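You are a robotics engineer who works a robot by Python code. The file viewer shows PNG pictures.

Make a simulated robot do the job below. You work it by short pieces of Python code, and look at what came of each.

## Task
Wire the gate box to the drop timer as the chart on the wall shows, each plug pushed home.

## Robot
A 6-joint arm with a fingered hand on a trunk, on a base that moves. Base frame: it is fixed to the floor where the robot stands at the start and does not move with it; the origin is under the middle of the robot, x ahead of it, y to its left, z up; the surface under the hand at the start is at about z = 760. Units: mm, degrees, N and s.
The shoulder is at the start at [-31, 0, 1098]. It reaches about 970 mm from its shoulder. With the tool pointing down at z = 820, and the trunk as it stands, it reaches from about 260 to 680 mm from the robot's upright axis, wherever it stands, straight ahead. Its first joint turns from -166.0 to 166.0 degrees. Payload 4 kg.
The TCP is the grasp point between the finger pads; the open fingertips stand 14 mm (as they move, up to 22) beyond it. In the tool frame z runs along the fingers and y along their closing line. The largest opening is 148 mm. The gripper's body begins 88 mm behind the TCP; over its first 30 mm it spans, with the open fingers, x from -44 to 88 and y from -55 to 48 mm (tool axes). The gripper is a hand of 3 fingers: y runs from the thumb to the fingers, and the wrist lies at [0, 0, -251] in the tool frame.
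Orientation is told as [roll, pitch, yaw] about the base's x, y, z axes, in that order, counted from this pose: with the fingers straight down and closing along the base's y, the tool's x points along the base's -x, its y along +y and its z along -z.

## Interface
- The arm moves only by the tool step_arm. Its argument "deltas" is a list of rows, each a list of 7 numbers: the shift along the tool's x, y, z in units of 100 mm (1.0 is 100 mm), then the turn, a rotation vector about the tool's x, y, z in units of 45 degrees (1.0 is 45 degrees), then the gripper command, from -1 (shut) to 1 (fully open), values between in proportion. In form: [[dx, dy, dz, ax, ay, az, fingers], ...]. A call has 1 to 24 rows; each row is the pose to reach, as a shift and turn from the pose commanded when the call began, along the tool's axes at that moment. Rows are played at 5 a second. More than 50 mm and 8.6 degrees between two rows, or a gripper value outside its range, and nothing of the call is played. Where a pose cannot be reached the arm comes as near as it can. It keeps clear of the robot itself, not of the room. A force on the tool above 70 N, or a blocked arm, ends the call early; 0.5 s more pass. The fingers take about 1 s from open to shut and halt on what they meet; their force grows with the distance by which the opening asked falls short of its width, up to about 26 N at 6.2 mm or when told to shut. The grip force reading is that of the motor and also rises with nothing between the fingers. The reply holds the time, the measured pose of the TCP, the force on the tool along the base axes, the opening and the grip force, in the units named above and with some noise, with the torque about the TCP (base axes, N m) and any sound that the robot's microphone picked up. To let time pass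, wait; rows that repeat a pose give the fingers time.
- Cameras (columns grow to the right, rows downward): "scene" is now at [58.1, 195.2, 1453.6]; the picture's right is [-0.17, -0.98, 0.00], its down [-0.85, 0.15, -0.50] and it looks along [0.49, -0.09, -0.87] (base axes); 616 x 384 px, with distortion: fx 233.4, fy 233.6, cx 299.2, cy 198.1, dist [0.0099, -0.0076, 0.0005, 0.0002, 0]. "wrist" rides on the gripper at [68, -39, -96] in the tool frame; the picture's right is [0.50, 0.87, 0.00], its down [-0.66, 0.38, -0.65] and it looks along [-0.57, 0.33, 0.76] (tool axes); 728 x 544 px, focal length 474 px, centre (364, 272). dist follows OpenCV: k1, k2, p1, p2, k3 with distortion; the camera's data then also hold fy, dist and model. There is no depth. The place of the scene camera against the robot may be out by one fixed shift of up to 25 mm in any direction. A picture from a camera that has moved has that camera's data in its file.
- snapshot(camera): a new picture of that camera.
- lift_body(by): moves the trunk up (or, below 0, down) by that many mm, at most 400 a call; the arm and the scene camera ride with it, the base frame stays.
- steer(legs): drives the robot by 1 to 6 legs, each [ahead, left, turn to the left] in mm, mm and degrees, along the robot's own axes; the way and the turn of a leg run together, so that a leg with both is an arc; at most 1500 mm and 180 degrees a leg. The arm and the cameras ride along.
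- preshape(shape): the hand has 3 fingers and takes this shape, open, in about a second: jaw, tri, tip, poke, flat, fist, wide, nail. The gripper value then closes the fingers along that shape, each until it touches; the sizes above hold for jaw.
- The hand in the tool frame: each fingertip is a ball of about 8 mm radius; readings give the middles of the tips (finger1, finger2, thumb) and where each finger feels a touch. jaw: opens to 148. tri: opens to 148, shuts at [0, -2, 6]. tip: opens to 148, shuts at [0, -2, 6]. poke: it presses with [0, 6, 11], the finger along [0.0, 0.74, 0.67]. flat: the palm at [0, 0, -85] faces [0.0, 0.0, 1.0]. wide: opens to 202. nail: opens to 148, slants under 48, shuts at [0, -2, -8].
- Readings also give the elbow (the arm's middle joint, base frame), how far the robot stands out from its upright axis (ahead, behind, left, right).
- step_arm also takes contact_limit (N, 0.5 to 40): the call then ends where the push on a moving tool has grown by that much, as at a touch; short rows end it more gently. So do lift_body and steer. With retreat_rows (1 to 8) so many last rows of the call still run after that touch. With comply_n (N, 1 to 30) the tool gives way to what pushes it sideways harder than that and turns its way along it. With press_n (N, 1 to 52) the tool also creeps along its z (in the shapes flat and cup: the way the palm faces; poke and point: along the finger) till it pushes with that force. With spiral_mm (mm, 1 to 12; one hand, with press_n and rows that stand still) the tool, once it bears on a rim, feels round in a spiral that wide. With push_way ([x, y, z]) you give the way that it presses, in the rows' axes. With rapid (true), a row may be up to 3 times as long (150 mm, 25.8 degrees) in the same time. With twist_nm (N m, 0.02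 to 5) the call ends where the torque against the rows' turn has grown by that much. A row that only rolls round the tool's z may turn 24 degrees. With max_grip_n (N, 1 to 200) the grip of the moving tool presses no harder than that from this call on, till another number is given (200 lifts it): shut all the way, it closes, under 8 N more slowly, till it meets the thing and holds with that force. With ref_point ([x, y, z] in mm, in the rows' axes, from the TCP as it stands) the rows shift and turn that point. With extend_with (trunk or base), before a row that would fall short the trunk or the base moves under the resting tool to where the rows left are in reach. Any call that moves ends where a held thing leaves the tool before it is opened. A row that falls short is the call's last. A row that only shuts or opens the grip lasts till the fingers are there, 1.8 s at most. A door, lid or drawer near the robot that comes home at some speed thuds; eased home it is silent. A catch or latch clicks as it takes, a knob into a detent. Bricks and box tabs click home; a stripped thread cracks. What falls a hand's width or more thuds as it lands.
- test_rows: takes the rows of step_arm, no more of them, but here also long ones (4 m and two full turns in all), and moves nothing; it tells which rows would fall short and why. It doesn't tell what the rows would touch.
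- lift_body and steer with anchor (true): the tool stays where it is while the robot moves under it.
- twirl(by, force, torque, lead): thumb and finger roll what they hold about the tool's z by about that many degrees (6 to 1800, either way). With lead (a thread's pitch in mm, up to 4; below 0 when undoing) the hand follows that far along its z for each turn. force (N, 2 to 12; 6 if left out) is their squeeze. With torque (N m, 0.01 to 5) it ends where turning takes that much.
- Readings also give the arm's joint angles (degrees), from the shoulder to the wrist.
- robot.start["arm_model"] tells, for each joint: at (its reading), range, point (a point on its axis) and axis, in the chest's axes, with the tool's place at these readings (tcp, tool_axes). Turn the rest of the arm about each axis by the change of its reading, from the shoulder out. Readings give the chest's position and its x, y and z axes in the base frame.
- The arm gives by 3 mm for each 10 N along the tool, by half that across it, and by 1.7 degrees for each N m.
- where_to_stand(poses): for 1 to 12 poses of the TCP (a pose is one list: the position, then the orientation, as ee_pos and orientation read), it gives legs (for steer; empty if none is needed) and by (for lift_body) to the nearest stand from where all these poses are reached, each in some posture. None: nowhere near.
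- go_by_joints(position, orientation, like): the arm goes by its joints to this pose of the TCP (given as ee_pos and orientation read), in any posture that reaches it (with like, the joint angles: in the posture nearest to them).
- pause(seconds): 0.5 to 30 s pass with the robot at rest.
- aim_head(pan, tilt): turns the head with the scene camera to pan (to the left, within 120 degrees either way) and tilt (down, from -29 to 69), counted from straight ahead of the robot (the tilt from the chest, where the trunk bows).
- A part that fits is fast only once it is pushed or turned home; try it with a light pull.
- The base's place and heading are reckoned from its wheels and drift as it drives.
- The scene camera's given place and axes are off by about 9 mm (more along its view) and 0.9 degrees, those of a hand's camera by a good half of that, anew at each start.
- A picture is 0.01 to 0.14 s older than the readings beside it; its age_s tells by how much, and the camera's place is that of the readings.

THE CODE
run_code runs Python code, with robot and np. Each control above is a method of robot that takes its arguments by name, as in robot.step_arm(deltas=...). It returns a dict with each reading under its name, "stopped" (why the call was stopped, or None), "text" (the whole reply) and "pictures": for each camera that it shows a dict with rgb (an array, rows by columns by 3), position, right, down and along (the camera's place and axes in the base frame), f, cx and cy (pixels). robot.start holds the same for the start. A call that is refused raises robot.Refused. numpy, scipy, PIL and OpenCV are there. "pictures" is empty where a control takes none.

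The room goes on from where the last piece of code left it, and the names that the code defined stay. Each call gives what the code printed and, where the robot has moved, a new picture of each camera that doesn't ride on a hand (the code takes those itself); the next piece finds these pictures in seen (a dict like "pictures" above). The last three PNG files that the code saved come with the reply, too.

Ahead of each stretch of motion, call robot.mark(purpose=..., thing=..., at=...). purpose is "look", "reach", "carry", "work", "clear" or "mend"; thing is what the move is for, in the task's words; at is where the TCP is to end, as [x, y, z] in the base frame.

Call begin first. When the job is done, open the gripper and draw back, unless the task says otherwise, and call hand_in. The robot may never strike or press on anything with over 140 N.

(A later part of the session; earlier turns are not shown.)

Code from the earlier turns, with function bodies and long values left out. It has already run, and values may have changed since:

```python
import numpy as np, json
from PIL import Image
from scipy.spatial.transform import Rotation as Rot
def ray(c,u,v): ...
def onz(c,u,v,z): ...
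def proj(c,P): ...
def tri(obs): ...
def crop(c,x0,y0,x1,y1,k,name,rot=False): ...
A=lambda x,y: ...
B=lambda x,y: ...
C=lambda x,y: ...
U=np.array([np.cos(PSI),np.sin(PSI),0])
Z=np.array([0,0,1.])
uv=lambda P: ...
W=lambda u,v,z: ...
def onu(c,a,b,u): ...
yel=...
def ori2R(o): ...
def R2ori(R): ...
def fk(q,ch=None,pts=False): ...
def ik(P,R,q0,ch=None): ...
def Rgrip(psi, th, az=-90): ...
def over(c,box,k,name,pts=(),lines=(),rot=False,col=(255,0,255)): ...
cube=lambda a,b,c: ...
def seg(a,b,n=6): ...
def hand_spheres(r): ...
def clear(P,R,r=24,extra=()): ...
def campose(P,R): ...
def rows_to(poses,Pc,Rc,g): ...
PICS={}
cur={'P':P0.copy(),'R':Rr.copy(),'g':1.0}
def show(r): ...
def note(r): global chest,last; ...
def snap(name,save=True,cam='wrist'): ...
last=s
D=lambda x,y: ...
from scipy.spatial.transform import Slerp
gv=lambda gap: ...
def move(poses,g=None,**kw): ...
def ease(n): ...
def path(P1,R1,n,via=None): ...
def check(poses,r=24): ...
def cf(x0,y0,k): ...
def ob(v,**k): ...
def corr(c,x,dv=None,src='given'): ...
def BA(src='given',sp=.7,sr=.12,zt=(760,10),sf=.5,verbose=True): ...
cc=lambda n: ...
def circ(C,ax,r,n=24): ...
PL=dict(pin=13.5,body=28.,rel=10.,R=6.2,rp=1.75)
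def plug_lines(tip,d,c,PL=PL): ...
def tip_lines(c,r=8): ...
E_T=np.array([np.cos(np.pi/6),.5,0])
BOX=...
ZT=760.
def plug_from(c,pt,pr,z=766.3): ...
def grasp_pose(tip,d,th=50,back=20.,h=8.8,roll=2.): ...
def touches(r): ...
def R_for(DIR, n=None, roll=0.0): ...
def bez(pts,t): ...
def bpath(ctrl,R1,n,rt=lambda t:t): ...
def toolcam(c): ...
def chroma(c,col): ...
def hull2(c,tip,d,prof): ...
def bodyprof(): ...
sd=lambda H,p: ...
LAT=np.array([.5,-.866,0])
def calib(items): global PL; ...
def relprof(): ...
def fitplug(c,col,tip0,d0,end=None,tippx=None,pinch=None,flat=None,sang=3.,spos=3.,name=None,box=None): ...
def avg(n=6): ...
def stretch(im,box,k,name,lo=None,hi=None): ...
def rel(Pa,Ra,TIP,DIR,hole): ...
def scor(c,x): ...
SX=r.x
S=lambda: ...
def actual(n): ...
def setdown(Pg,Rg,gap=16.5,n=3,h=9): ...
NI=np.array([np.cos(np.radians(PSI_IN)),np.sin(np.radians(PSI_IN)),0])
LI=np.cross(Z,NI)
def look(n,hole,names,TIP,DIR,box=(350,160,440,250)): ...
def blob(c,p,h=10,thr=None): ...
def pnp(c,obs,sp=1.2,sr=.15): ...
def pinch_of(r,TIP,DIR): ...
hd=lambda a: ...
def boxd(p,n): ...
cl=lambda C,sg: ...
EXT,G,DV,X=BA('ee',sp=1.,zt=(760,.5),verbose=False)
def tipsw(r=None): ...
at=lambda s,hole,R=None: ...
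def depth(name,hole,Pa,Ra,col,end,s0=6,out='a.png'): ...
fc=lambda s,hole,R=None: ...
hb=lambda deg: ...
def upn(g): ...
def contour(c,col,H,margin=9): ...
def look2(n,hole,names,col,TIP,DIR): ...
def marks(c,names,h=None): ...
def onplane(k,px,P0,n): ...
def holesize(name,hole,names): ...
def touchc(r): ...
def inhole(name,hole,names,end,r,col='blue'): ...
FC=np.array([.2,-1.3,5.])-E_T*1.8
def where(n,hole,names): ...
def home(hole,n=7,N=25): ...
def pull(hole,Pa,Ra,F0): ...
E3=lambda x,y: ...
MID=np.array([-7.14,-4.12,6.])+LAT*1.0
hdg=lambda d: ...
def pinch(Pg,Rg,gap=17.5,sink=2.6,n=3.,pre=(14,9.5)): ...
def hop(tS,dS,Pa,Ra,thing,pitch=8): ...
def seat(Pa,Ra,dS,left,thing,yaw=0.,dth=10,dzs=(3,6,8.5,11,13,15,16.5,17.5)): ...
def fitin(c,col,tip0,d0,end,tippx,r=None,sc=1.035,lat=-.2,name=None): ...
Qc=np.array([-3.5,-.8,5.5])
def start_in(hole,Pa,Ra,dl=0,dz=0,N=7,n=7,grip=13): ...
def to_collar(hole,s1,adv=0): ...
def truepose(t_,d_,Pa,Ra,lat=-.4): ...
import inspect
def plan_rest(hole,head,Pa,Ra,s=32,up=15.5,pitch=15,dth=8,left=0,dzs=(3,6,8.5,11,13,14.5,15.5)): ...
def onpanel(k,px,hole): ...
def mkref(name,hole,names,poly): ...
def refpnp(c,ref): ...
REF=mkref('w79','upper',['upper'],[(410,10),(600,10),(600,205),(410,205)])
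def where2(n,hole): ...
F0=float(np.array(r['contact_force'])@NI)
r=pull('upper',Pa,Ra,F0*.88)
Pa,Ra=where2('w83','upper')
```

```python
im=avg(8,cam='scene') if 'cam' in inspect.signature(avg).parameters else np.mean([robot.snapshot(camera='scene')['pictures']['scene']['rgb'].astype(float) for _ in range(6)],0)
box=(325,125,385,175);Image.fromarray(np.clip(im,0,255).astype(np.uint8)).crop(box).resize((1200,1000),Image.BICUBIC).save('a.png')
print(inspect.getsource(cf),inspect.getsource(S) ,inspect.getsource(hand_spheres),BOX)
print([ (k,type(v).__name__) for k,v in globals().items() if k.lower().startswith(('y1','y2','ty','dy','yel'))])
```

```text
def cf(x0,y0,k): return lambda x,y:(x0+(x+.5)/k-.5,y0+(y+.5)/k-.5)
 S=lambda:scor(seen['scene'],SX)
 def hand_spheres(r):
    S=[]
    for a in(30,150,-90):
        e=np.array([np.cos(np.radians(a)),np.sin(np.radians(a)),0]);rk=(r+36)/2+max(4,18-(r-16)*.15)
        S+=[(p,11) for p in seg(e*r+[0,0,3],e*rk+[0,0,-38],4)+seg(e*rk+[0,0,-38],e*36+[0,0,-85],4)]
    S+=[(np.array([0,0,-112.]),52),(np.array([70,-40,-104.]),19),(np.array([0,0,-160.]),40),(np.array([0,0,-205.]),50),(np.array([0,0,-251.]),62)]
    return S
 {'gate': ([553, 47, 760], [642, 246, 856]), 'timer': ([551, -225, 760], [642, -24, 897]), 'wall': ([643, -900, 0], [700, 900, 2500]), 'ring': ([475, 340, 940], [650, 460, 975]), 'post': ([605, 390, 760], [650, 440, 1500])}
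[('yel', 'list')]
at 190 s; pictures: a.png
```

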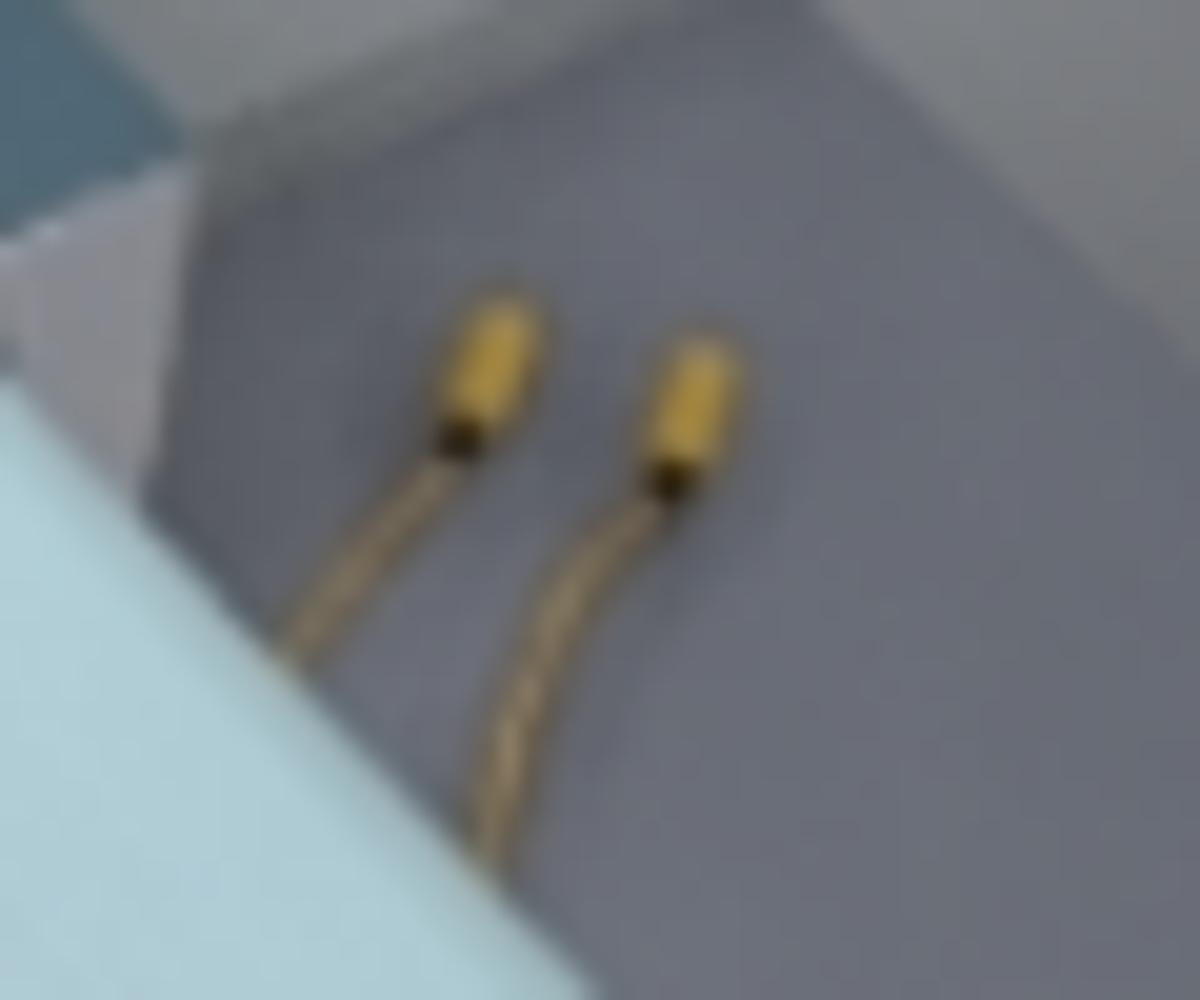

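```python
ks=scor(PICS['s83'],SX);g=cf(325,125,20)
YP={}
for nm,(a,b,cc) in dict(y1=((512,305),(472,415),(460,440)),y2=((712,345),(680,458),(670,482))).items():
    A=onz(ks,*g(*a),767);B=onz(ks,*g(*b),767);C=onz(ks,*g(*cc),766);d=A-C;d[2]=0;d/=np.linalg.norm(d)
    ctr=(A+B)/2;YP[nm]=(ctr+d*27,d);print(nm,uv(ctr),hdg(d),np.linalg.norm(A-B))
    for th in(35,40,45,50):
        Pg,Rg=grasp_pose(ctr+d*27,d,th=th,back=17,roll=0);print(th,uv(Pg),clear(Pg,Rg,18),clear(Pg+Z*20,Rg,18))
print(yel)
print('timer corner',uv(onz(ks,*g(140,505),760)))
```

```text
y1 [ 580.92 -327.99  767.  ] -31.2 30.435697894925248
35 [ 580.15 -328.62  778.44] {'gate': 235, 'timer': 1, 'wall': 5, 'ring': 492, 'post': 553, 'table': 0} {'gate': 245, 'timer': 1, 'wall': 5, 'ring': 493, 'post': 553, 'table': 19}
40 [ 579.62 -327.95  778.7 ] {'gate': 220, 'timer': -3, 'wall': 11, 'ring': 478, 'post': 541, 'table': 0} {'gate': 229, 'timer': -3, 'wall': 11, 'ring': 478, 'post': 541, 'table': 19}
45 [ 579.09 -327.26  778.87] {'gate': 205, 'timer': -7, 'wall': 17, 'ring': 465, 'post': 530, 'table': 0} {'gate': 213, 'timer': -7, 'wall': 17, 'ring': 465, 'post': 530, 'table': 19}
50 [ 578.55 -326.56  778.97] {'gate': 192, 'timer': -9, 'wall': 23, 'ring': 452, 'post': 520, 'table': 0} {'gate': 199, 'timer': -9, 'wall': 23, 'ring': 452, 'post': 520, 'table': 19}
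y2 [ 552.32 -354.89  767.  ] -29.3 30.526116177679096
35 [ 551.57 -355.55  778.44] {'gate': 270, 'timer': 38, 'wall': 35, 'ring': 523, 'post': 589, 'table': 0} {'gate': 278, 'timer': 38, 'wall': 35, 'ring': 523, 'post': 589, 'table': 19}
40 [ 551.02 -354.89  778.7 ] {'gate': 256, 'timer': 35, 'wall': 42, 'ring': 509, 'post': 578, 'table': 0} {'gate': 264, 'timer': 35, 'wall': 42, 'ring': 509, 'post': 578, 'table': 19}
45 [ 550.47 -354.22  778.87] {'gate': 243, 'timer': 31, 'wall': 48, 'ring': 497, 'post': 568, 'table': 0} {'gate': 251, 'timer': 31, 'wall': 48, 'ring': 497, 'post': 568, 'table': 19}
50 [ 549.9  -353.54  778.97] {'gate': 232, 'timer': 23, 'wall': 54, 'ring': 485, 'post': 559, 'table': 0} {'gate': 238, 'timer': 23, 'wall': 54, 'ring': 485, 'post': 559, 'table': 19}
[(1428, 375), (1370, 455), (1290, 560), (1225, 660), (1198, 750), (1215, 820), (1280, 855), (1350, 825), (1405, 745), (1430, 640), (1437, 530), (1465, 440), (1510, 395)]
timer corner [ 589.99 -253.27  760.  ]
at 190 s; pictures: none, as the robot has not moved
```

```python
print([j['range'] for j in robot.start['arm_model']['joints']] if 'joints' in robot.start['arm_model'] else robot.start['arm_model'])
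a_=np.radians(-30);u_=np.array([np.cos(a_),np.sin(a_),0]);n_=np.array([-np.sin(a_),np.cos(a_),0]);MM=np.eye(3)-2*np.outer(n_,n_)
print(MM@MID,MM@Qc,MM@FC,MM@LAT,MM@E_T)
q0=np.array(last['joint angles'])
def chain(P,R,q,n=12):
    P0,R0_=fk(q)[:2];sl=Slerp([0,1],Rot.from_matrix([R0_,R]))
    for t in np.linspace(0,1,n)[1:]: q,e_=ik(P0+(P-P0)*t,sl(t).as_matrix(),q)
    return q,e_
for az in(30,-90):
    for nm,(tip,d) in YP.items():
        Rg=Rgrip(hdg(d),47,az);M=tip-d*30;M[2]=768.8;Pg=M-Rg@(MID if az==30 else MM@MID)
        q,e_=chain(Pg,Rg,q0);print(az,nm,q,e_,clear(Pg,Rg,18))
    for h in('clamp','trip','stop'):
        for psi,th in((22.95,72),(22.95,79),(0,62)):
            R1=Rgrip(psi,th,az);P1=X[h]-NI*35;q,e_=chain(P1,R1,q0);print(az,h,psi,th,q,e_)
```

```text
{'at': [-40.45, 2.03, 0.0, 105.53, -6.3, 65.79, -47.29], 'range': [[-164.0, 164.0], [-84.0, 118.0], [0.0, 0.0], [2.0, 147.0], [-164.0, 164.0], [-115.0, 115.0], [-172.0, 172.0]], 'point': [[30.0, 0.0, -167.5], [30.0, 0.0, 0.0], [33.0, 2.6, 112.2], [69.0, 33.3, 372.8], [158.0, 109.1, 375.7], [328.5, 254.5, 304.8], [339.3, 254.5, 235.6]], 'axis': [[0.0, 0.0, -1.0], [-0.6488, 0.761, 0.0], [0.0, 0.0, 0.0], [-0.6488, 0.761, 0.0], [0.7255, 0.6186, -0.3017], [-0.6701, 0.7349, -0.1047], [0.1543, 0.0, -0.988]], 'slides': [False, False, False, False, False, False, False], 'tcp': [367.2, 254.5, 57.1], 'tool_axes': [[-0.988, 0.0, -0.1543], [0.0, 1.0, 0.0], [0.1543, 0.0, -0.988]]}
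[1.   8.24 6.  ] [-1.06  3.43  5.5 ] [1.23 2.28 5.  ] [ 1. -0.  0.] [ 0. -1.  0.]
30 y1 [  0.35  52.57   0.    92.69  54.5  -27.38  31.  ] 6.214115800018938e-13 {'gate': 200, 'timer': -8, 'wall': 19, 'ring': 460, 'post': 526, 'table': 0}
30 y2 [  4.76  51.17   0.    96.9   40.79 -26.91  40.32] 3.85883965646128e-13 {'gate': 239, 'timer': 28, 'wall': 50, 'ring': 492, 'post': 564, 'table': 0}
30 clamp 22.95 72 [-48.54  59.51   0.   120.23  26.45 -79.97  56.4 ] 4.330714738289403e-13
30 clamp 22.95 79 [-48.52  64.27   0.   118.07  25.95 -89.29  57.59] 3.764257238146446e-13
30 clamp 0 62 [-57.15  56.     0.   110.21  62.14 -63.87  47.13] 2.724625699734757e-13
30 trip 22.95 72 [ 11.47  56.52   0.   119.1  -34.08 -76.55  59.01] 1.8501019411395013e-13
30 trip 22.95 79 [ 11.96  61.22   0.   116.9  -34.56 -85.63  57.64] 4.5195372091511096e-13
30 trip 0 62 [ -2.09  49.75   0.   124.65   2.17 -65.27  59.79] 3.455552869672385e-13
30 stop 22.95 72 [  3.55  56.37   0.   123.9  -25.64 -80.44  56.4 ] 3.828277224765378e-13
30 stop 22.95 79 [  4.04  61.27   0.   121.64 -26.54 -89.79  55.26] 4.312421184028406e-13
30 stop 0 62 [-11.    49.84   0.   127.07  11.22 -67.83  59.38] 2.6492986237846345e-13
-90 y1 [  0.17  52.65   0.    92.45  55.   -27.38 150.6 ] 4.727899692478023e-13 {'gate': 198, 'timer': -10, 'wall': 41, 'ring': 458, 'post': 525, 'table': 0}
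-90 y2 [  4.56  51.23   0.    96.72  41.26 -26.88 159.97] 3.6943081070535885e-13 {'gate': 237, 'timer': 30, 'wall': 70, 'ring': 491, 'post': 563, 'table': 0}
-90 clamp 22.95 72 [-48.54  59.51   0.   120.23  26.45 -79.97 176.41] 5.11177260913509e-13
-90 clamp 22.95 79 [-48.51  64.28   0.   118.07  25.95 -89.29 177.59] 2.598056282655928e-13
-90 clamp 0 62 [-57.15  56.01   0.   110.21  62.13 -63.87 167.14] 3.32943078512913e-13
-90 trip 22.95 72 [ 11.47  56.52   0.   119.09 -34.08 -76.55 179.01] 4.768706596449013e-13
-90 trip 22.95 79 [ 11.96  61.22   0.   116.89 -34.56 -85.63 177.64] 1.510163549415655e-13
-90 trip 0 62 [ -2.08  49.76   0.   124.65   2.16 -65.27 179.79] 3.871458998350228e-13
-90 stop 22.95 72 [  3.56  56.38   0.   123.89 -25.65 -80.44 176.4 ] 4.873970579132858e-13
-90 stop 22.95 79 [  4.05  61.28   0.   121.64 -26.55 -89.79 175.26] 2.847381980669838e-13
-90 stop 0 62 [-11.    49.84   0.   127.07  11.22 -67.84 179.38] 2.6302131955615943e-13
at 190 s; pictures: none, as the robot has not moved
```

```python
def gp(tip,d,th,yaw,back=17,h=8.8):
    Rg=Rgrip(hdg(d)+yaw,th,30);M=tip-d*(PL['pin']+back);M[2]=ZT+h;return M-Rg@MID,Rg
tip,d=YP['y1']
for th in(30,33,36,40):
    print(th,[(yaw,[clear(*gp(tip,d,th,yaw),18)[k_] for k_ in('timer','wall')]) for yaw in(0,6,12,18,24)])
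Image.fromarray(PICS['s75']['rgb']).crop((270,150,370,245)).resize((1200,1140),Image.BICUBIC).save('a.png')
k0=scor(PICS['s75'],SX)
print([uv(onz(k0,*E3(*p),762))[:2].round().tolist() for p in[(965,600),(970,612),(990,621),(1020,610),(1040,570),(1047,510),(948,600),(940,650),(925,685),(890,702)]])
```

```text
30 [(0, [8, -1]), (6, [12, 4]), (12, [16, 10]), (18, [17, 17]), (24, [14, 23])]
33 [(0, [4, 2]), (6, [8, 8]), (12, [14, 15]), (18, [13, 22]), (24, [11, 29])]
36 [(0, [0, 6]), (6, [6, 12]), (12, [12, 19]), (18, [10, 27]), (24, [9, 34])]
40 [(0, [-3, 11]), (6, [3, 18]), (12, [7, 26]), (18, [5, 34]), (24, [5, 37])]
[[425.0, -99.0], [409.0, -95.0], [389.0, -107.0], [384.0, -143.0], [414.0, -193.0], [479.0, -251.0], [435.0, -82.0], [387.0, -42.0], [361.0, -7.0], [363.0, 33.0]]
at 190 s; pictures: a.png
```

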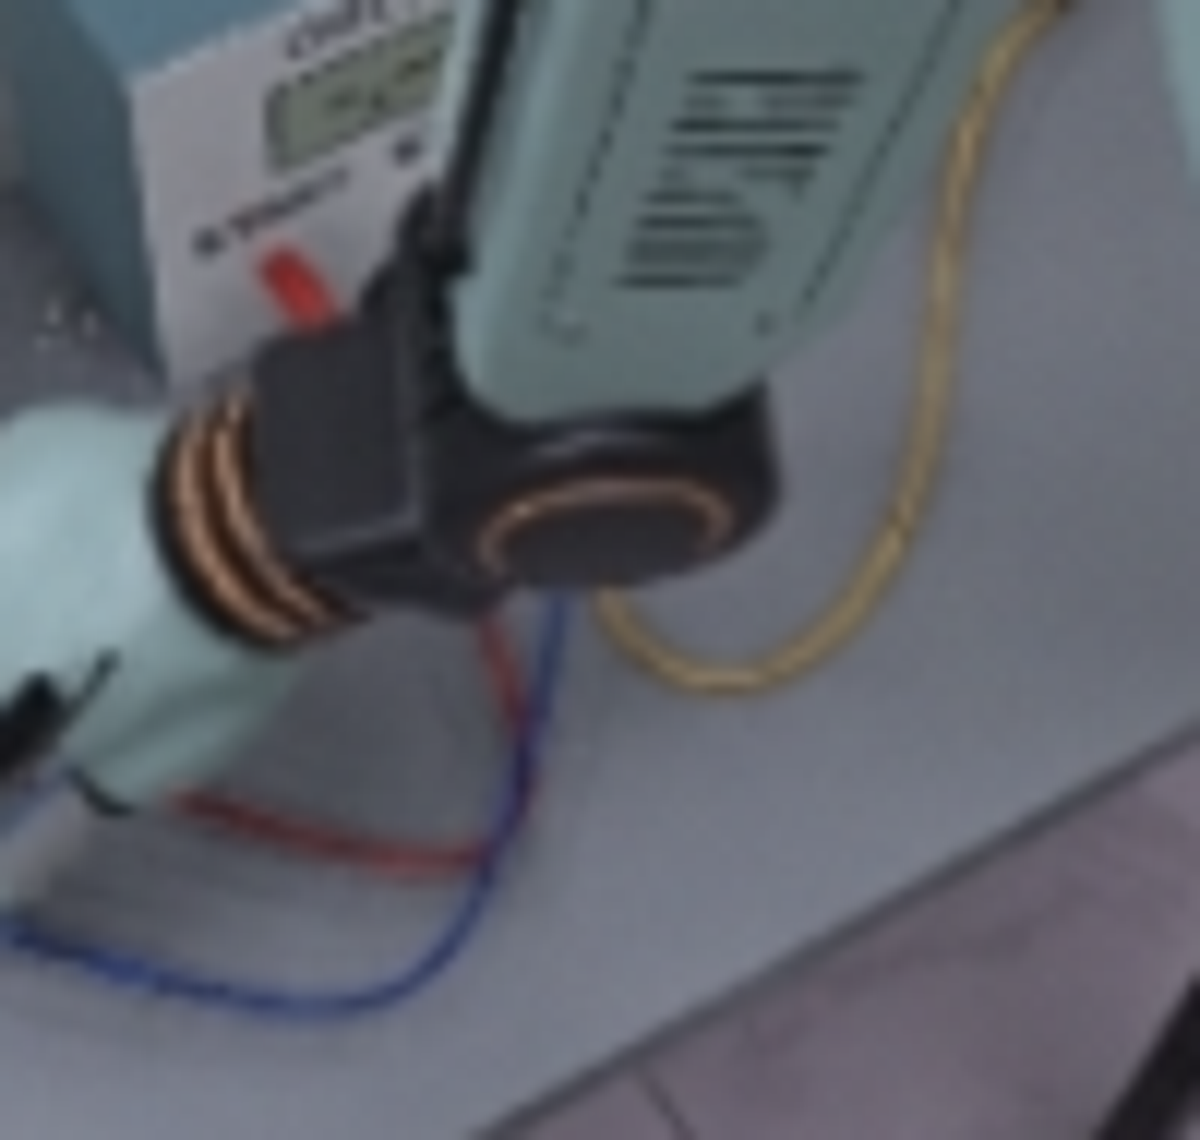

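```python
cur.update(P=Pa-NI*1.5,R=Ra);Pc=cur['P'].copy()
Pg,Rg=gp(*YP['y1'],34,12);P1=Pg+Z*42
ctrl=[Pc-NI*12+Z*110,W(470,20,900),W(440,-170,880),W(500,-335,870),P1+Z*20,P1]
ps=[(Pc-NI*1,Ra)]+bpath(ctrl,Rg,19,rt=lambda t:(t-.1)/.75)
check(ps,22)
for P,R in ps: print(uv(P).round(),clear(P,R,22))
```

```text
clear {'gate': 27, 'timer': 15, 'wall': 16, 'ring': 186, 'post': 284, 'table': 8} step [48.3  5.3] q min [-31.95  30.37   0.    89.43  -0.37 -97.33 -41.95] max [  6.2   63.2    0.   142.74 113.8   -6.31  65.44]
[508.  86. 799.] {'gate': 27, 'timer': 89, 'wall': 117, 'ring': 191, 'post': 284, 'table': 8}
[506.  85. 819.] {'gate': 28, 'timer': 88, 'wall': 118, 'ring': 186, 'post': 285, 'table': 27}
[503.  81. 838.] {'gate': 32, 'timer': 86, 'wall': 122, 'ring': 186, 'post': 291, 'table': 46}
[498.  72. 854.] {'gate': 40, 'timer': 81, 'wall': 126, 'ring': 192, 'post': 299, 'table': 64}
[493.  56. 868.] {'gate': 48, 'timer': 74, 'wall': 131, 'ring': 202, 'post': 308, 'table': 83}
[487.  33. 878.] {'gate': 54, 'timer': 66, 'wall': 135, 'ring': 221, 'post': 323, 'table': 94}
[482.   2. 884.] {'gate': 64, 'timer': 52, 'wall': 139, 'ring': 248, 'post': 346, 'table': 100}
[478. -37. 886.] {'gate': 87, 'timer': 50, 'wall': 142, 'ring': 283, 'post': 375, 'table': 102}
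[477. -82. 885.] {'gate': 120, 'timer': 50, 'wall': 142, 'ring': 324, 'post': 410, 'table': 101}
[ 480. -129.  882.] {'gate': 152, 'timer': 46, 'wall': 138, 'ring': 370, 'post': 449, 'table': 98}
[ 487. -177.  877.] {'gate': 184, 'timer': 39, 'wall': 131, 'ring': 417, 'post': 488, 'table': 93}
[ 498. -221.  870.] {'gate': 214, 'timer': 27, 'wall': 119, 'ring': 448, 'post': 526, 'table': 87}
[ 512. -258.  864.] {'gate': 238, 'timer': 25, 'wall': 105, 'ring': 471, 'post': 557, 'table': 81}
[ 527. -286.  856.] {'gate': 261, 'timer': 24, 'wall': 89, 'ring': 490, 'post': 567, 'table': 74}
[ 543. -306.  849.] {'gate': 278, 'timer': 19, 'wall': 66, 'ring': 503, 'post': 574, 'table': 68}
[ 557. -319.  842.] {'gate': 285, 'timer': 24, 'wall': 43, 'ring': 511, 'post': 576, 'table': 61}
[ 568. -325.  835.] {'gate': 288, 'timer': 22, 'wall': 29, 'ring': 516, 'post': 579, 'table': 55}
[ 576. -328.  829.] {'gate': 285, 'timer': 19, 'wall': 22, 'ring': 518, 'post': 579, 'table': 49}
[ 580. -328.  824.] {'gate': 282, 'timer': 16, 'wall': 18, 'ring': 518, 'post': 579, 'table': 44}
[ 581. -328.  820.] {'gate': 280, 'timer': 15, 'wall': 16, 'ring': 518, 'post': 579, 'table': 40}
at 190 s; pictures: none, as the robot has not moved
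```

```python
def jp(poses):
    q=np.array(last['joint angles']);out=[]
    for P,R in poses: q,_=ik(P,R,q);out.append(q)
    return np.array(out)
def apath(ctrl,n,psi0,th0,psi1,th1,fpsi,fth):
    out=[];dR=Rot.from_matrix(cur['R']@Rgrip(psi0,th0,30).T).as_rotvec()
    sm=lambda x:(lambda y:y*y*(3-2*y))(min(max(x,0),1))
    for t in np.minimum(ease(n),1):
        out.append((bez([cur['P']]+ctrl,t),Rot.from_rotvec(dR*(1-sm(t*2))).as_matrix()@Rgrip(psi0+(psi1-psi0)*sm(fpsi(t)),th0+(th1-th0)*sm(fth(t)),30)))
    return out
psi1=hdg(YP['y1'][1])+12
ps=[(Pc-NI*1,Ra)]+apath(ctrl,19,22.95,79,psi1,34,lambda t:(t-.1)/.75,lambda t:(t-.2)/.8)
check(ps,22);Q=jp(ps)
for (P,R),q in zip(ps,Q): cl=clear(P,R,22);print(uv(P).round(),q.round(),cl['timer'],cl['wall'])
```

```text
clear {'gate': 27, 'timer': 15, 'wall': 16, 'ring': 186, 'post': 284, 'table': 8} step [48.3  7.6] q min [-31.93  34.29   0.    89.43   4.67 -97.33 -40.59] max [  5.45  63.2    0.   142.18 112.49  -7.28  59.43]
[508.  86. 799.] [-32.  63.   0. 127.  11. -97.  59.] 89 117
[506.  85. 819.] [-32.  60.   0. 129.  11. -97.  59.] 88 118
[503.  81. 838.] [-32.  57.   0. 132.  11. -96.  58.] 86 122
[498.  72. 854.] [-30.  54.   0. 135.   9. -96.  58.] 81 126
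[493.  56. 868.] [-28.  52.   0. 137.   8. -96.  58.] 73 132
[487.  33. 878.] [-25.  50.   0. 139.   7. -97.  58.] 63 137
[482.   2. 884.] [-22.  48.   0. 141.   6. -95.  58.] 56 142
[478. -37. 886.] [-17.  45.   0. 142.   5. -91.  59.] 54 145
[477. -82. 885.] [-12.  42.   0. 142.   5. -84.  59.] 53 145
[ 480. -129.  882.] [ -7.  38.   0. 140.   5. -74.  59.] 49 141
[ 487. -177.  877.] [ -3.  36.   0. 135.   7. -62.  59.] 41 133
[ 498. -221.  870.] [ -0.  34.   0. 129.   9. -49.  58.] 29 121
[ 512. -258.  864.] [  2.  35.   0. 122.  14. -37.  56.] 24 106
[ 527. -286.  856.] [  4.  36.   0. 114.  20. -26.  51.] 21 90
[ 543. -306.  849.] [  5.  38.   0. 106.  31. -17.  41.] 17 67
[ 557. -319.  842.] [  5.  40.   0. 100.  50. -11.  22.] 23 47
[ 568. -325.  835.] [ 5. 42.  0. 95. 76. -8. -4.] 20 33
[ 576. -328.  829.] [  5.  44.   0.  92. 100.  -7. -28.] 18 23
[ 580. -328.  824.] [  5.  45.   0.  90. 111.  -8. -39.] 16 18
[ 581. -328.  820.] [  5.  46.   0.  89. 112.  -8. -41.] 15 16
at 190 s; pictures: none, as the robot has not moved
```

```python
Pg,Rg=gp(*YP['y1'],37,12);P1=Pg+Z*42
ctrl=[Pc-NI*12+Z*110,W(470,20,900),W(440,-170,880),W(490,-345,870),P1+Z*20-U*5,P1]
ps=[(Pc-NI*1,Ra)]+apath(ctrl,20,22.95,79,psi1,37,lambda t:(t-.1)/.75,lambda t:(t-.1)/.85)
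check(ps,22);print(jp(ps)[-6:].round())
gs=[gv(26)]*8+[gv(20)]*13
t=robot.test_rows(deltas=rows_to(ps,cur['P'],cur['R'],gs));print(t['text'])
if 'short' not in t['text'] or 'none' in t['text'].lower() or 'no row' in t['text'].lower():
    robot.mark(purpose='reach',thing='left yellow plug',at=P1.round(1).tolist())
    r=move(ps,g=gs);tipsw();c=snap('w84');cs=snap('s84',cam='scene')
```

```text
clear {'gate': 27, 'timer': 12, 'wall': 21, 'ring': 186, 'post': 284, 'table': 8} step [46.7  6.9] q min [-31.93  32.25   0.    91.88   4.54 -97.33  -2.67] max [  5.55  63.2    0.   142.82  74.65  -8.03  59.15]
[[  5.  38.   0. 105.  35. -14.  37.]
 [  6.  41.   0. 100.  49. -10.  23.]
 [  6.  42.   0.  96.  63.  -9.   9.]
 [  5.  44.   0.  94.  72.  -8.  -0.]
 [  5.  45.   0.  92.  75.  -8.  -3.]
 [  5.  45.   0.  92.  74.  -8.  -2.]]
every row is in reach
fingertips at the last pose, as now bent (base frame): [[669.0, -103.0, 821.0], [657.0, -106.0, 813.0], [662.0, -91.0, 811.0]]
t 194.8 stop None | uvz [ 580.06 -328.06  819.6 ] ori [20.4, 31.3, -163.7] F [ 0.37 -1.   -0.5 ] M [-0.01 -0.02  0.  ] gap 19.9 ff 0.0
   tips [[15.2, 9.0, 6.3], [-15.5, 9.1, 6.2], [0.7, -17.4, 5.6]] q [5.0, 45.4, 0.0, 92.1, 73.4, -8.3, -1.1] chest [-60.9, 0.2, 1103.2]
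   >> joints allow a turn about the tool's z of: [180.0, -170.0]
th 36.8 tips [array([ 593.6, -339.8,  825.1]), array([ 567.4, -337.7,  809.3]), array([ 587.7, -314.3,  810.3])] r [17.66 17.97 17.41]
at 195 s; pictures: scene, w84.png, s84.png
```

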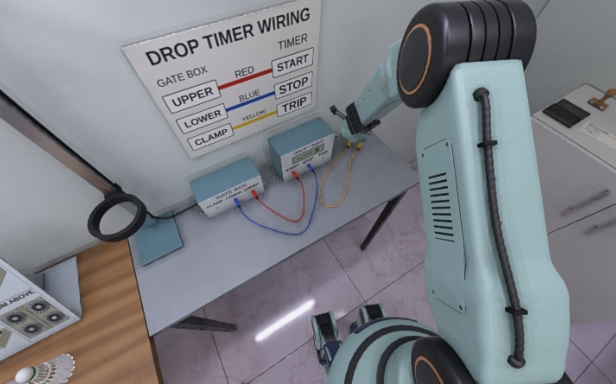

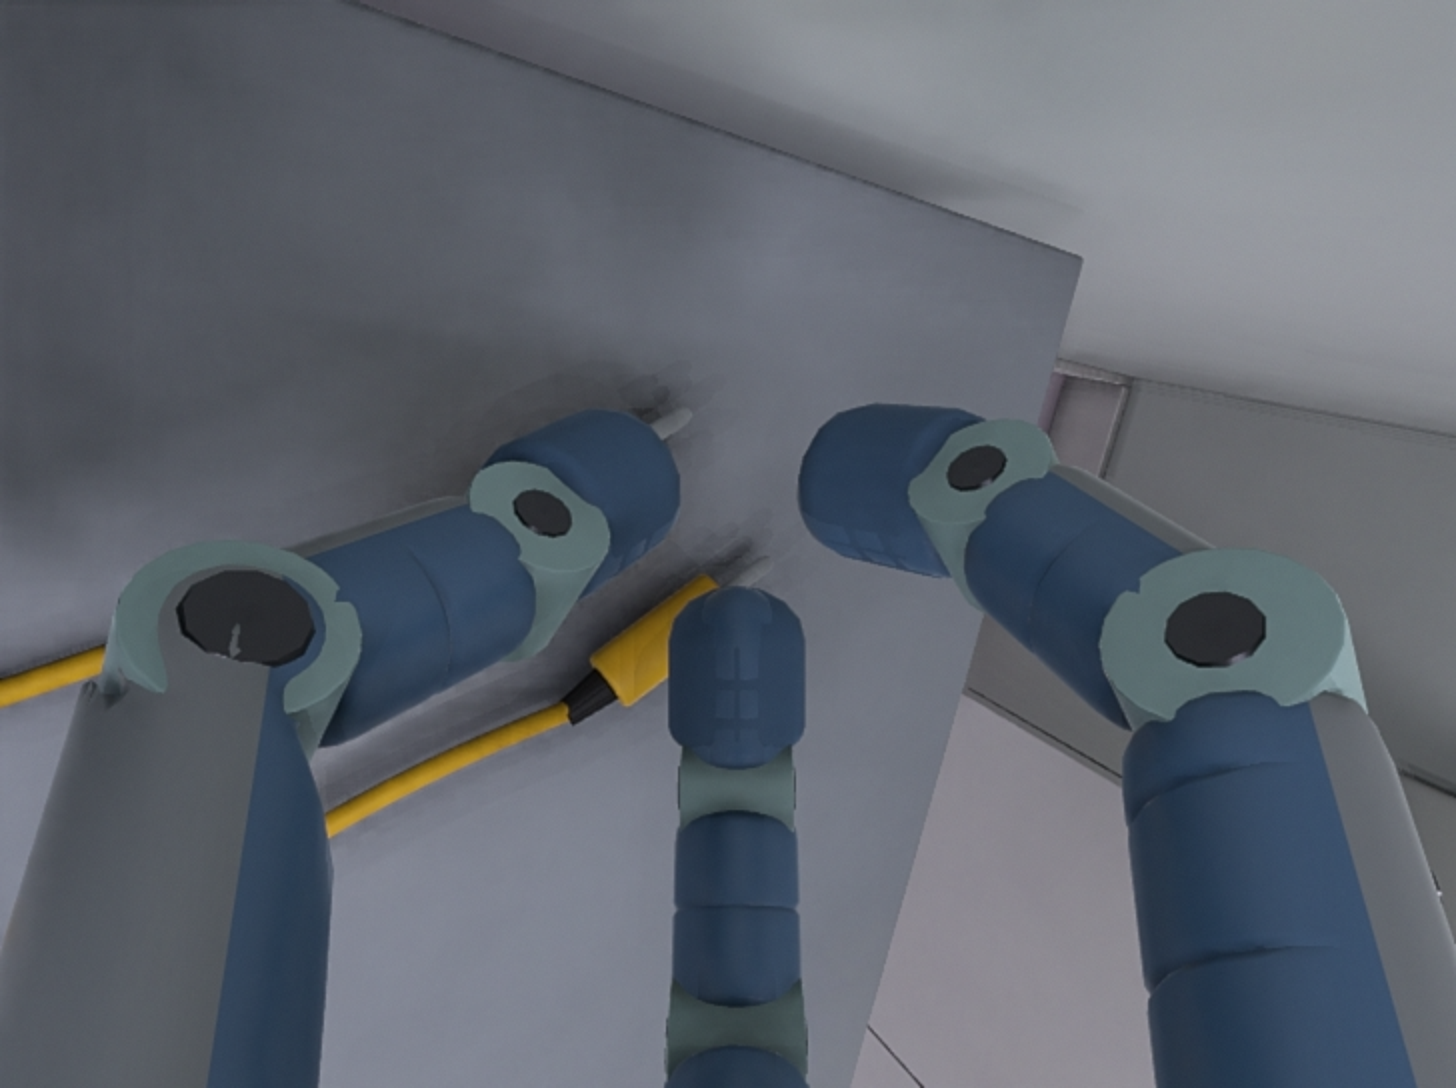

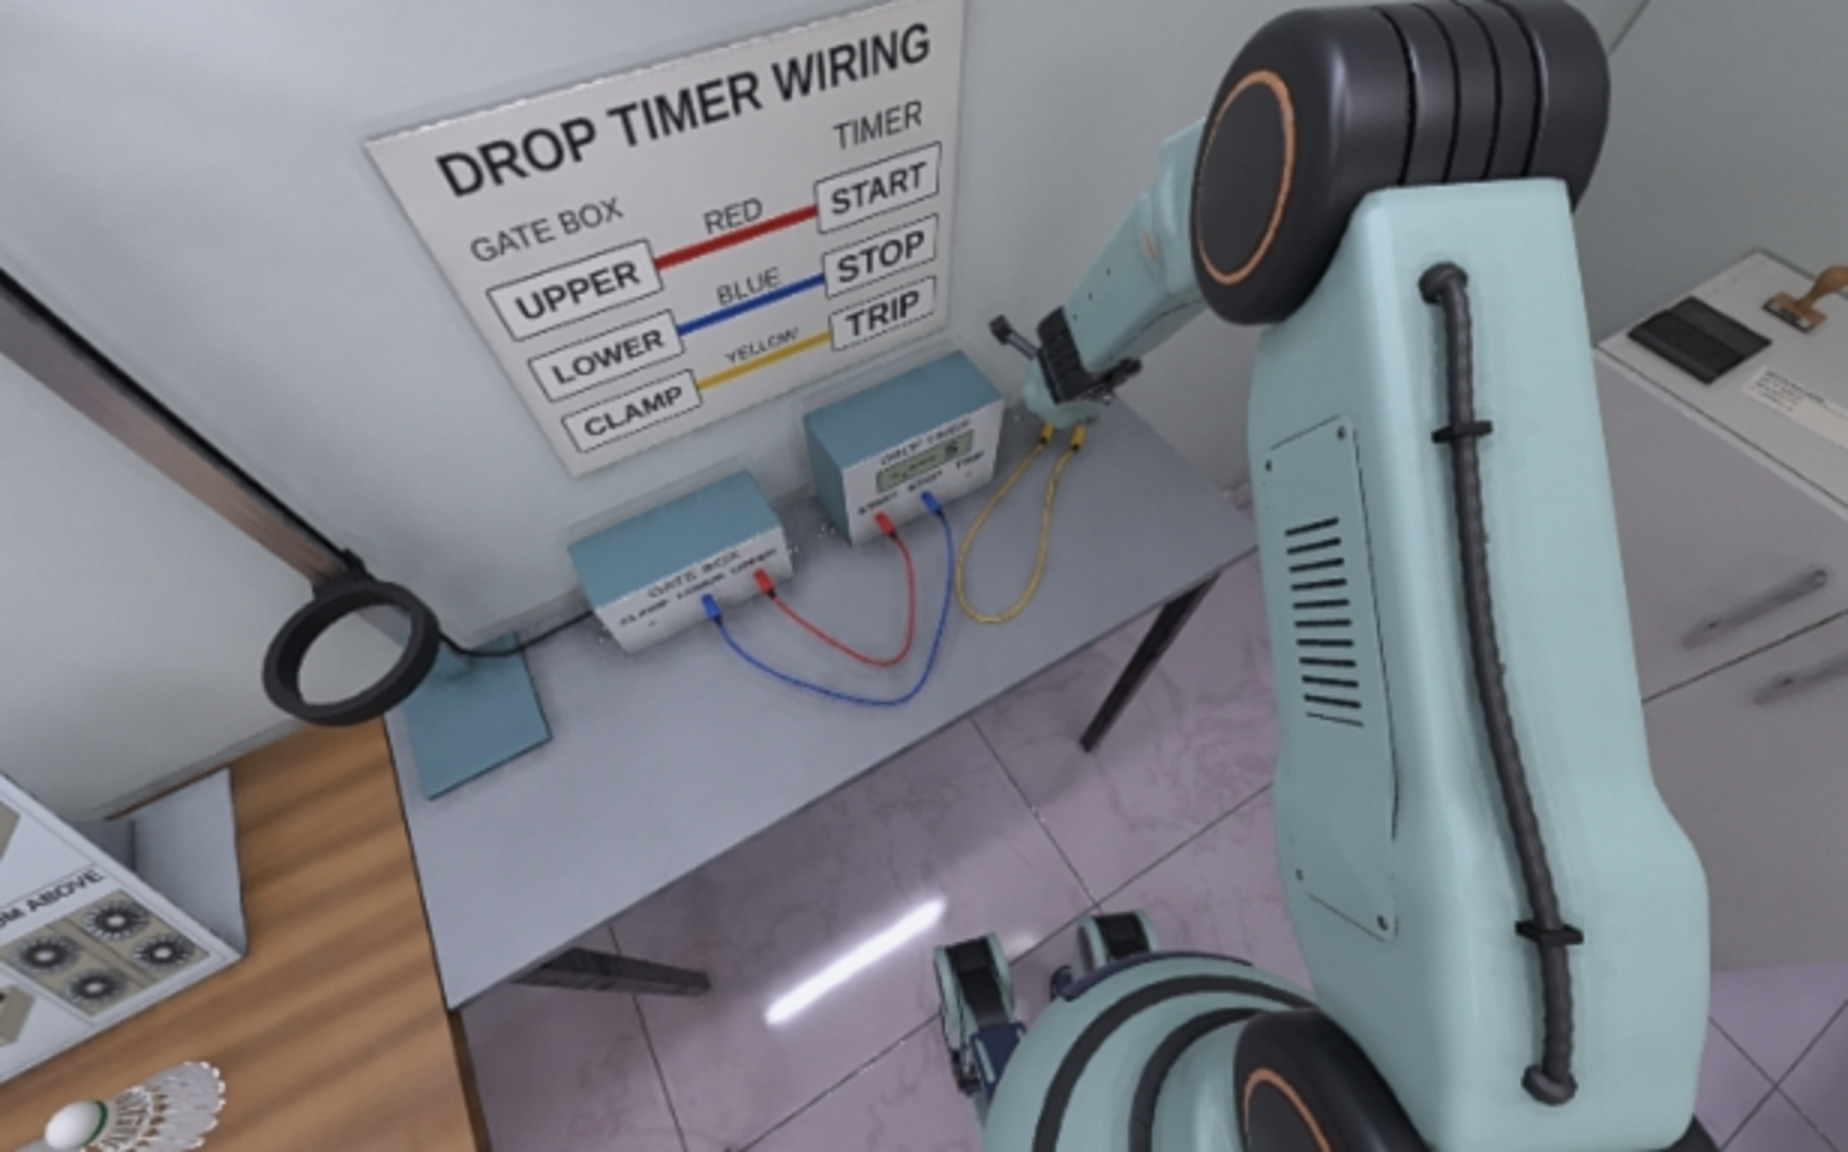

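```python
im=avg(6);c['rgb']=np.clip(im,0,255).astype(np.uint8);k=corr(c,EXT,None,'ee')
t0,d0=plug_from(k,D(772,563),D(567,712))
tS,dS=fitplug(k,'yellow',t0,d0,end=np.array(D(567,712)),tippx=np.array(D(769,565)),flat=766.1,name='b.png')
print('y2 tip',uv(tS),hdg(dS),'ctr',uv(tS-dS*27),'scene ctr',uv(YP['y2'][0]-YP['y2'][1]*27))
t1=onz(k,*D(691,413),766.1);print('y1 tip',uv(t1),'scene',uv(YP['y1'][0]))
print('table back edge',uv(onz(k,*D(350,3),760)),uv(onz(k,*D(1082,259),760)),'right edge',uv(onz(k,*D(860,1070),760)))
print('y1 cord',uv(onz(k,*D(100,662),762)),uv(onz(k,*D(2,692),762)))
stretch(im,(300,180,380,240),14,'a.png',30,150)
ims=np.mean([robot.snapshot(camera='scene')['pictures']['scene']['rgb'].astype(float) for _ in range(6)],0)
Image.fromarray(np.clip(ims,0,255).astype(np.uint8)).crop((300,90,400,170)).resize((1400,1120),Image.BICUBIC).save('c.png')
```

```text
plug [ 567.61 -371.55  766.3 ] heading -30.6 len 49.8
fit n 138 rms 0.33 mean 0.37 dx [-0.08  0.42 -0.2  -1.01 -0.22]
y2 tip [ 568.51 -371.22  766.1 ] -29.5 ctr [ 551.35 -350.38  766.1 ] scene ctr [ 552.32 -354.89  767.  ]
y1 tip [ 595.05 -346.25  766.1 ] scene [ 597.48 -349.32  767.  ]
table back edge [ 643.41 -283.37  760.  ] [ 643.03 -444.68  760.  ] right edge [ 415.8  -447.43  760.  ]
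y1 cord [ 546.13 -259.28  762.  ] [ 541.78 -248.04  762.  ]
at 195 s; pictures: b.png, a.png, c.png
```

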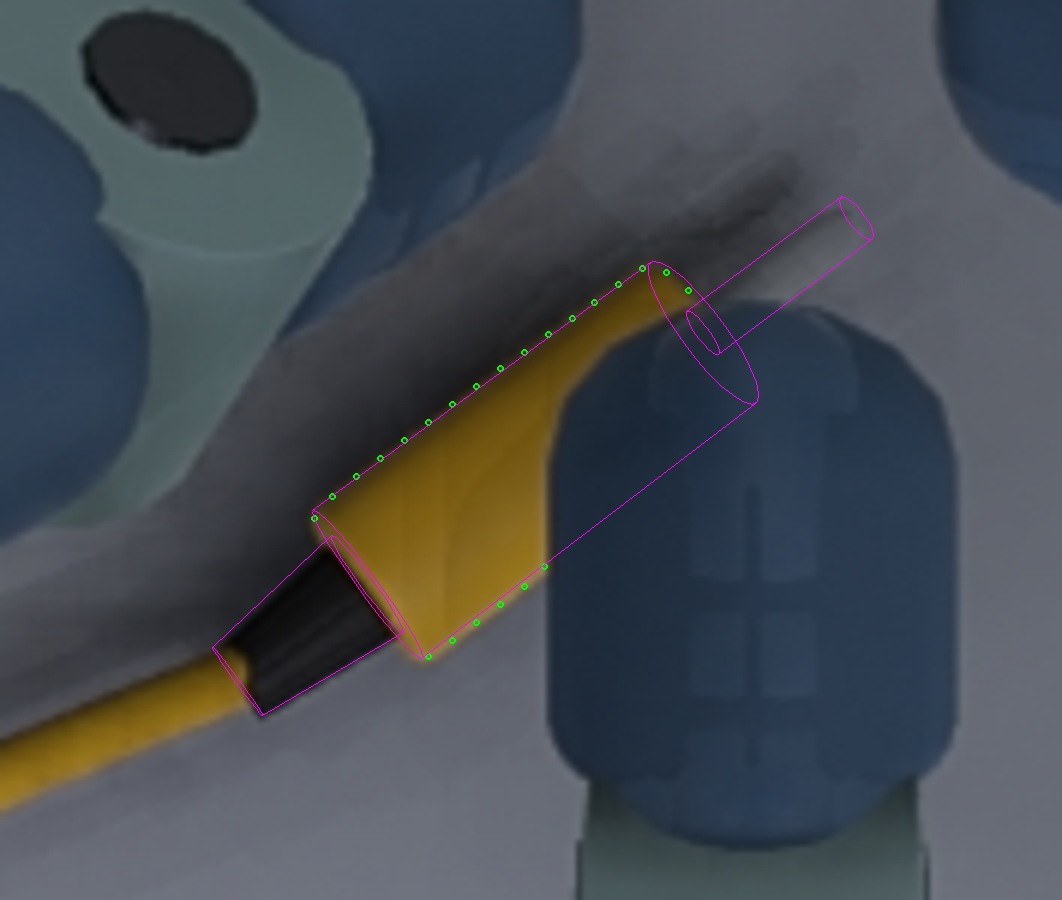

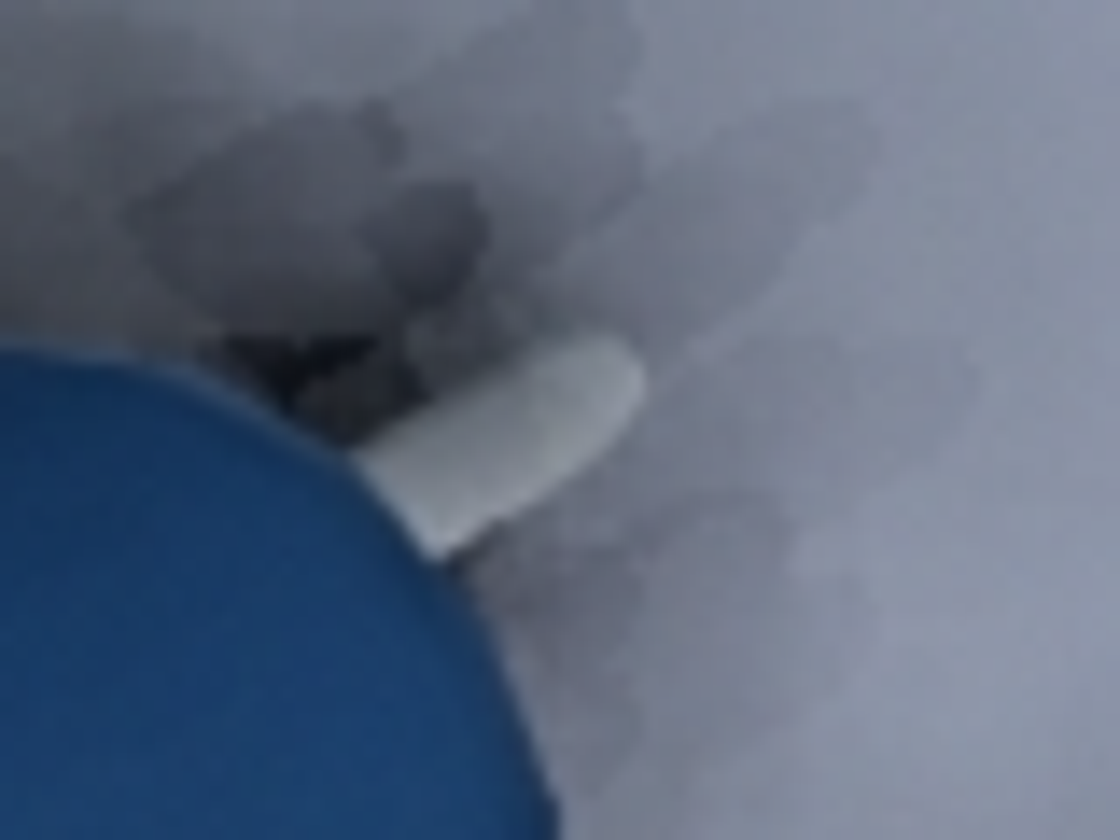

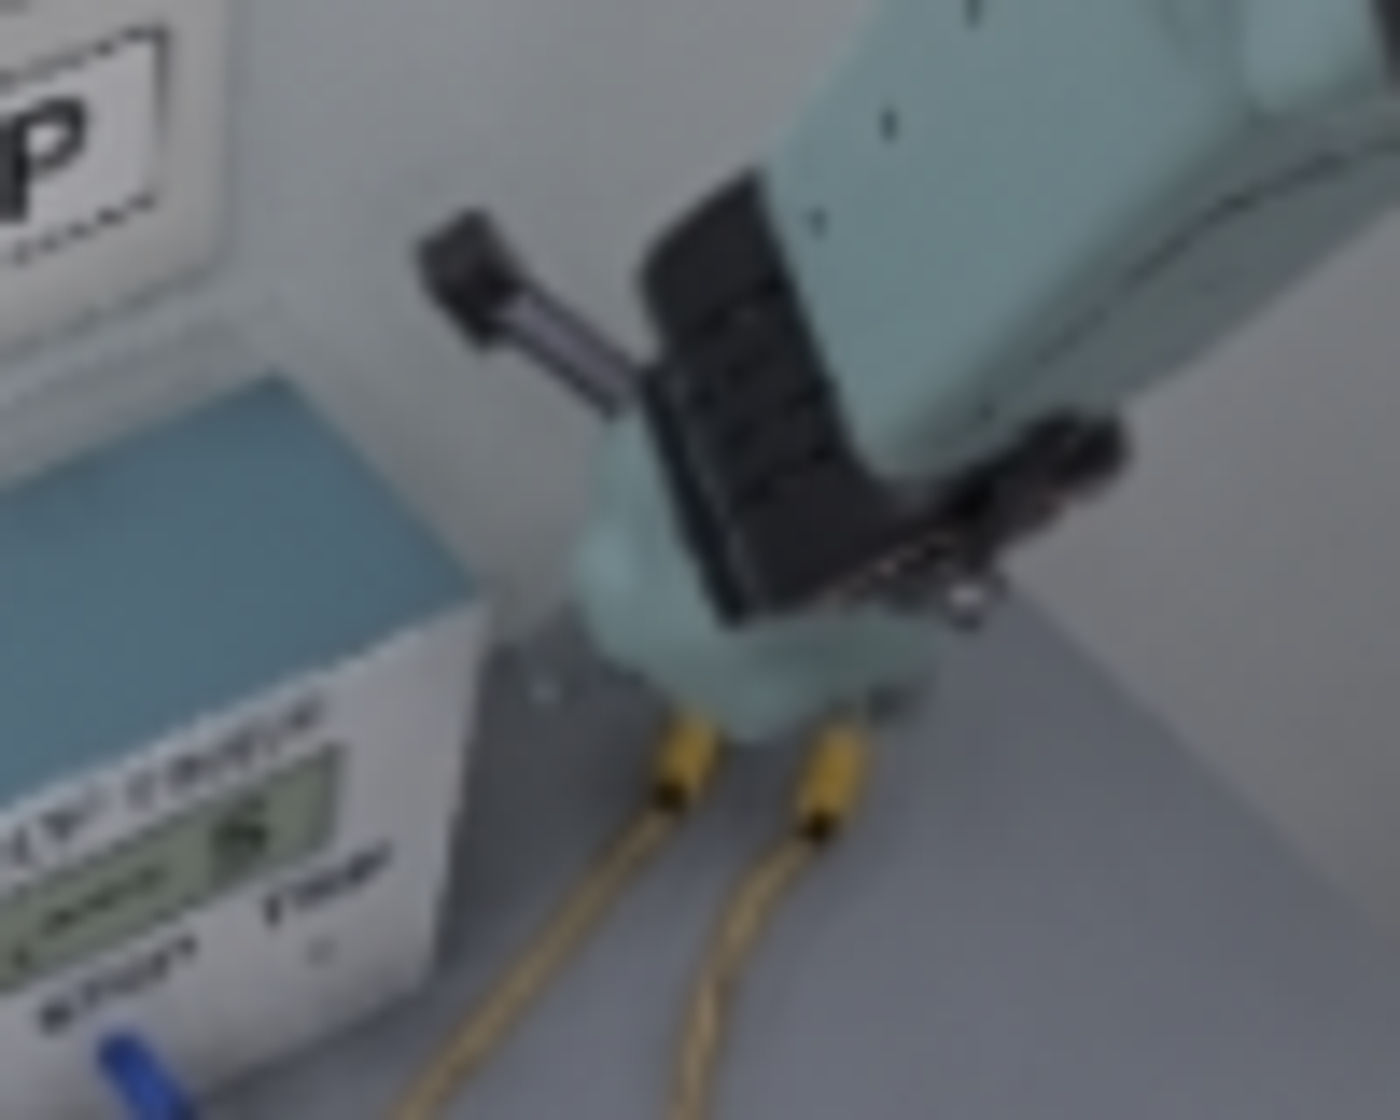

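```python
g=cf(300,180,14);A=onz(k,*g(395,505),766.1);B=onz(k,*g(635,352),766.1);print('pin heading',hdg(B-A))
d1=hb(-33);t1=B.copy()
Pg,Rg=gp(t1,d1,35,13,back=17.5);print(uv(Pg),clear(Pg,Rg,18))
cur.update(P=np.array(last['ee_pos']),R=ori2R(last['orientation']))
P1=Pg+Z*16;ps=path(P1,Rg,5);check(ps,18);print(jp(ps+[(Pg,Rg)]).round())
robot.mark(purpose='reach',thing='left yellow plug',at=Pg.round(1).tolist())
r=move(ps,g=gv(20),contact_limit=4);tipsw();c=snap('w85')
```

```text
pin heading -30.8
[ 579.34 -323.99  778.44] {'gate': 253, 'timer': 8, 'wall': 18, 'ring': 507, 'post': 571, 'table': 0}
clear {'gate': 260, 'timer': 8, 'wall': 18, 'ring': 493, 'post': 554, 'table': 15} step [6.3 0.5] q min [ 4.67 45.94  0.   89.9  77.22 -8.23 -9.4 ] max [ 4.99 48.37  0.   91.47 82.6  -8.14 -4.76]
[[ 5. 46.  0. 91. 77. -8. -5.]
 [ 5. 47.  0. 91. 79. -8. -6.]
 [ 5. 47.  0. 91. 80. -8. -7.]
 [ 5. 48.  0. 90. 82. -8. -9.]
 [ 5. 48.  0. 90. 83. -8. -9.]
 [ 5. 50.  0. 89. 75. -8. -1.]]
t 196.2 stop None | uvz [ 577.82 -324.42  795.  ] ori [19.6, 29.6, -164.7] F [ 0.01 -0.54 -0.4 ] M [0.   0.   0.04] gap 19.9 ff 0.0
   tips [[15.2, 9.0, 6.3], [-15.5, 9.1, 6.2], [0.7, -17.4, 5.6]] q [4.6, 48.2, 0.0, 90.1, 83.0, -8.4, -10.0] chest [-60.7, 0.2, 1103.3]
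   >> joints allow a turn about the tool's z of: [180.0, -170.0]
th 35.0 tips [array([ 591.3, -336.4,  800. ]), array([ 564.7, -333.8,  784.9]), array([ 585.3, -310.6,  785.7])] r [17.66 17.97 17.41]
at 196 s; pictures: scene, w85.png
```

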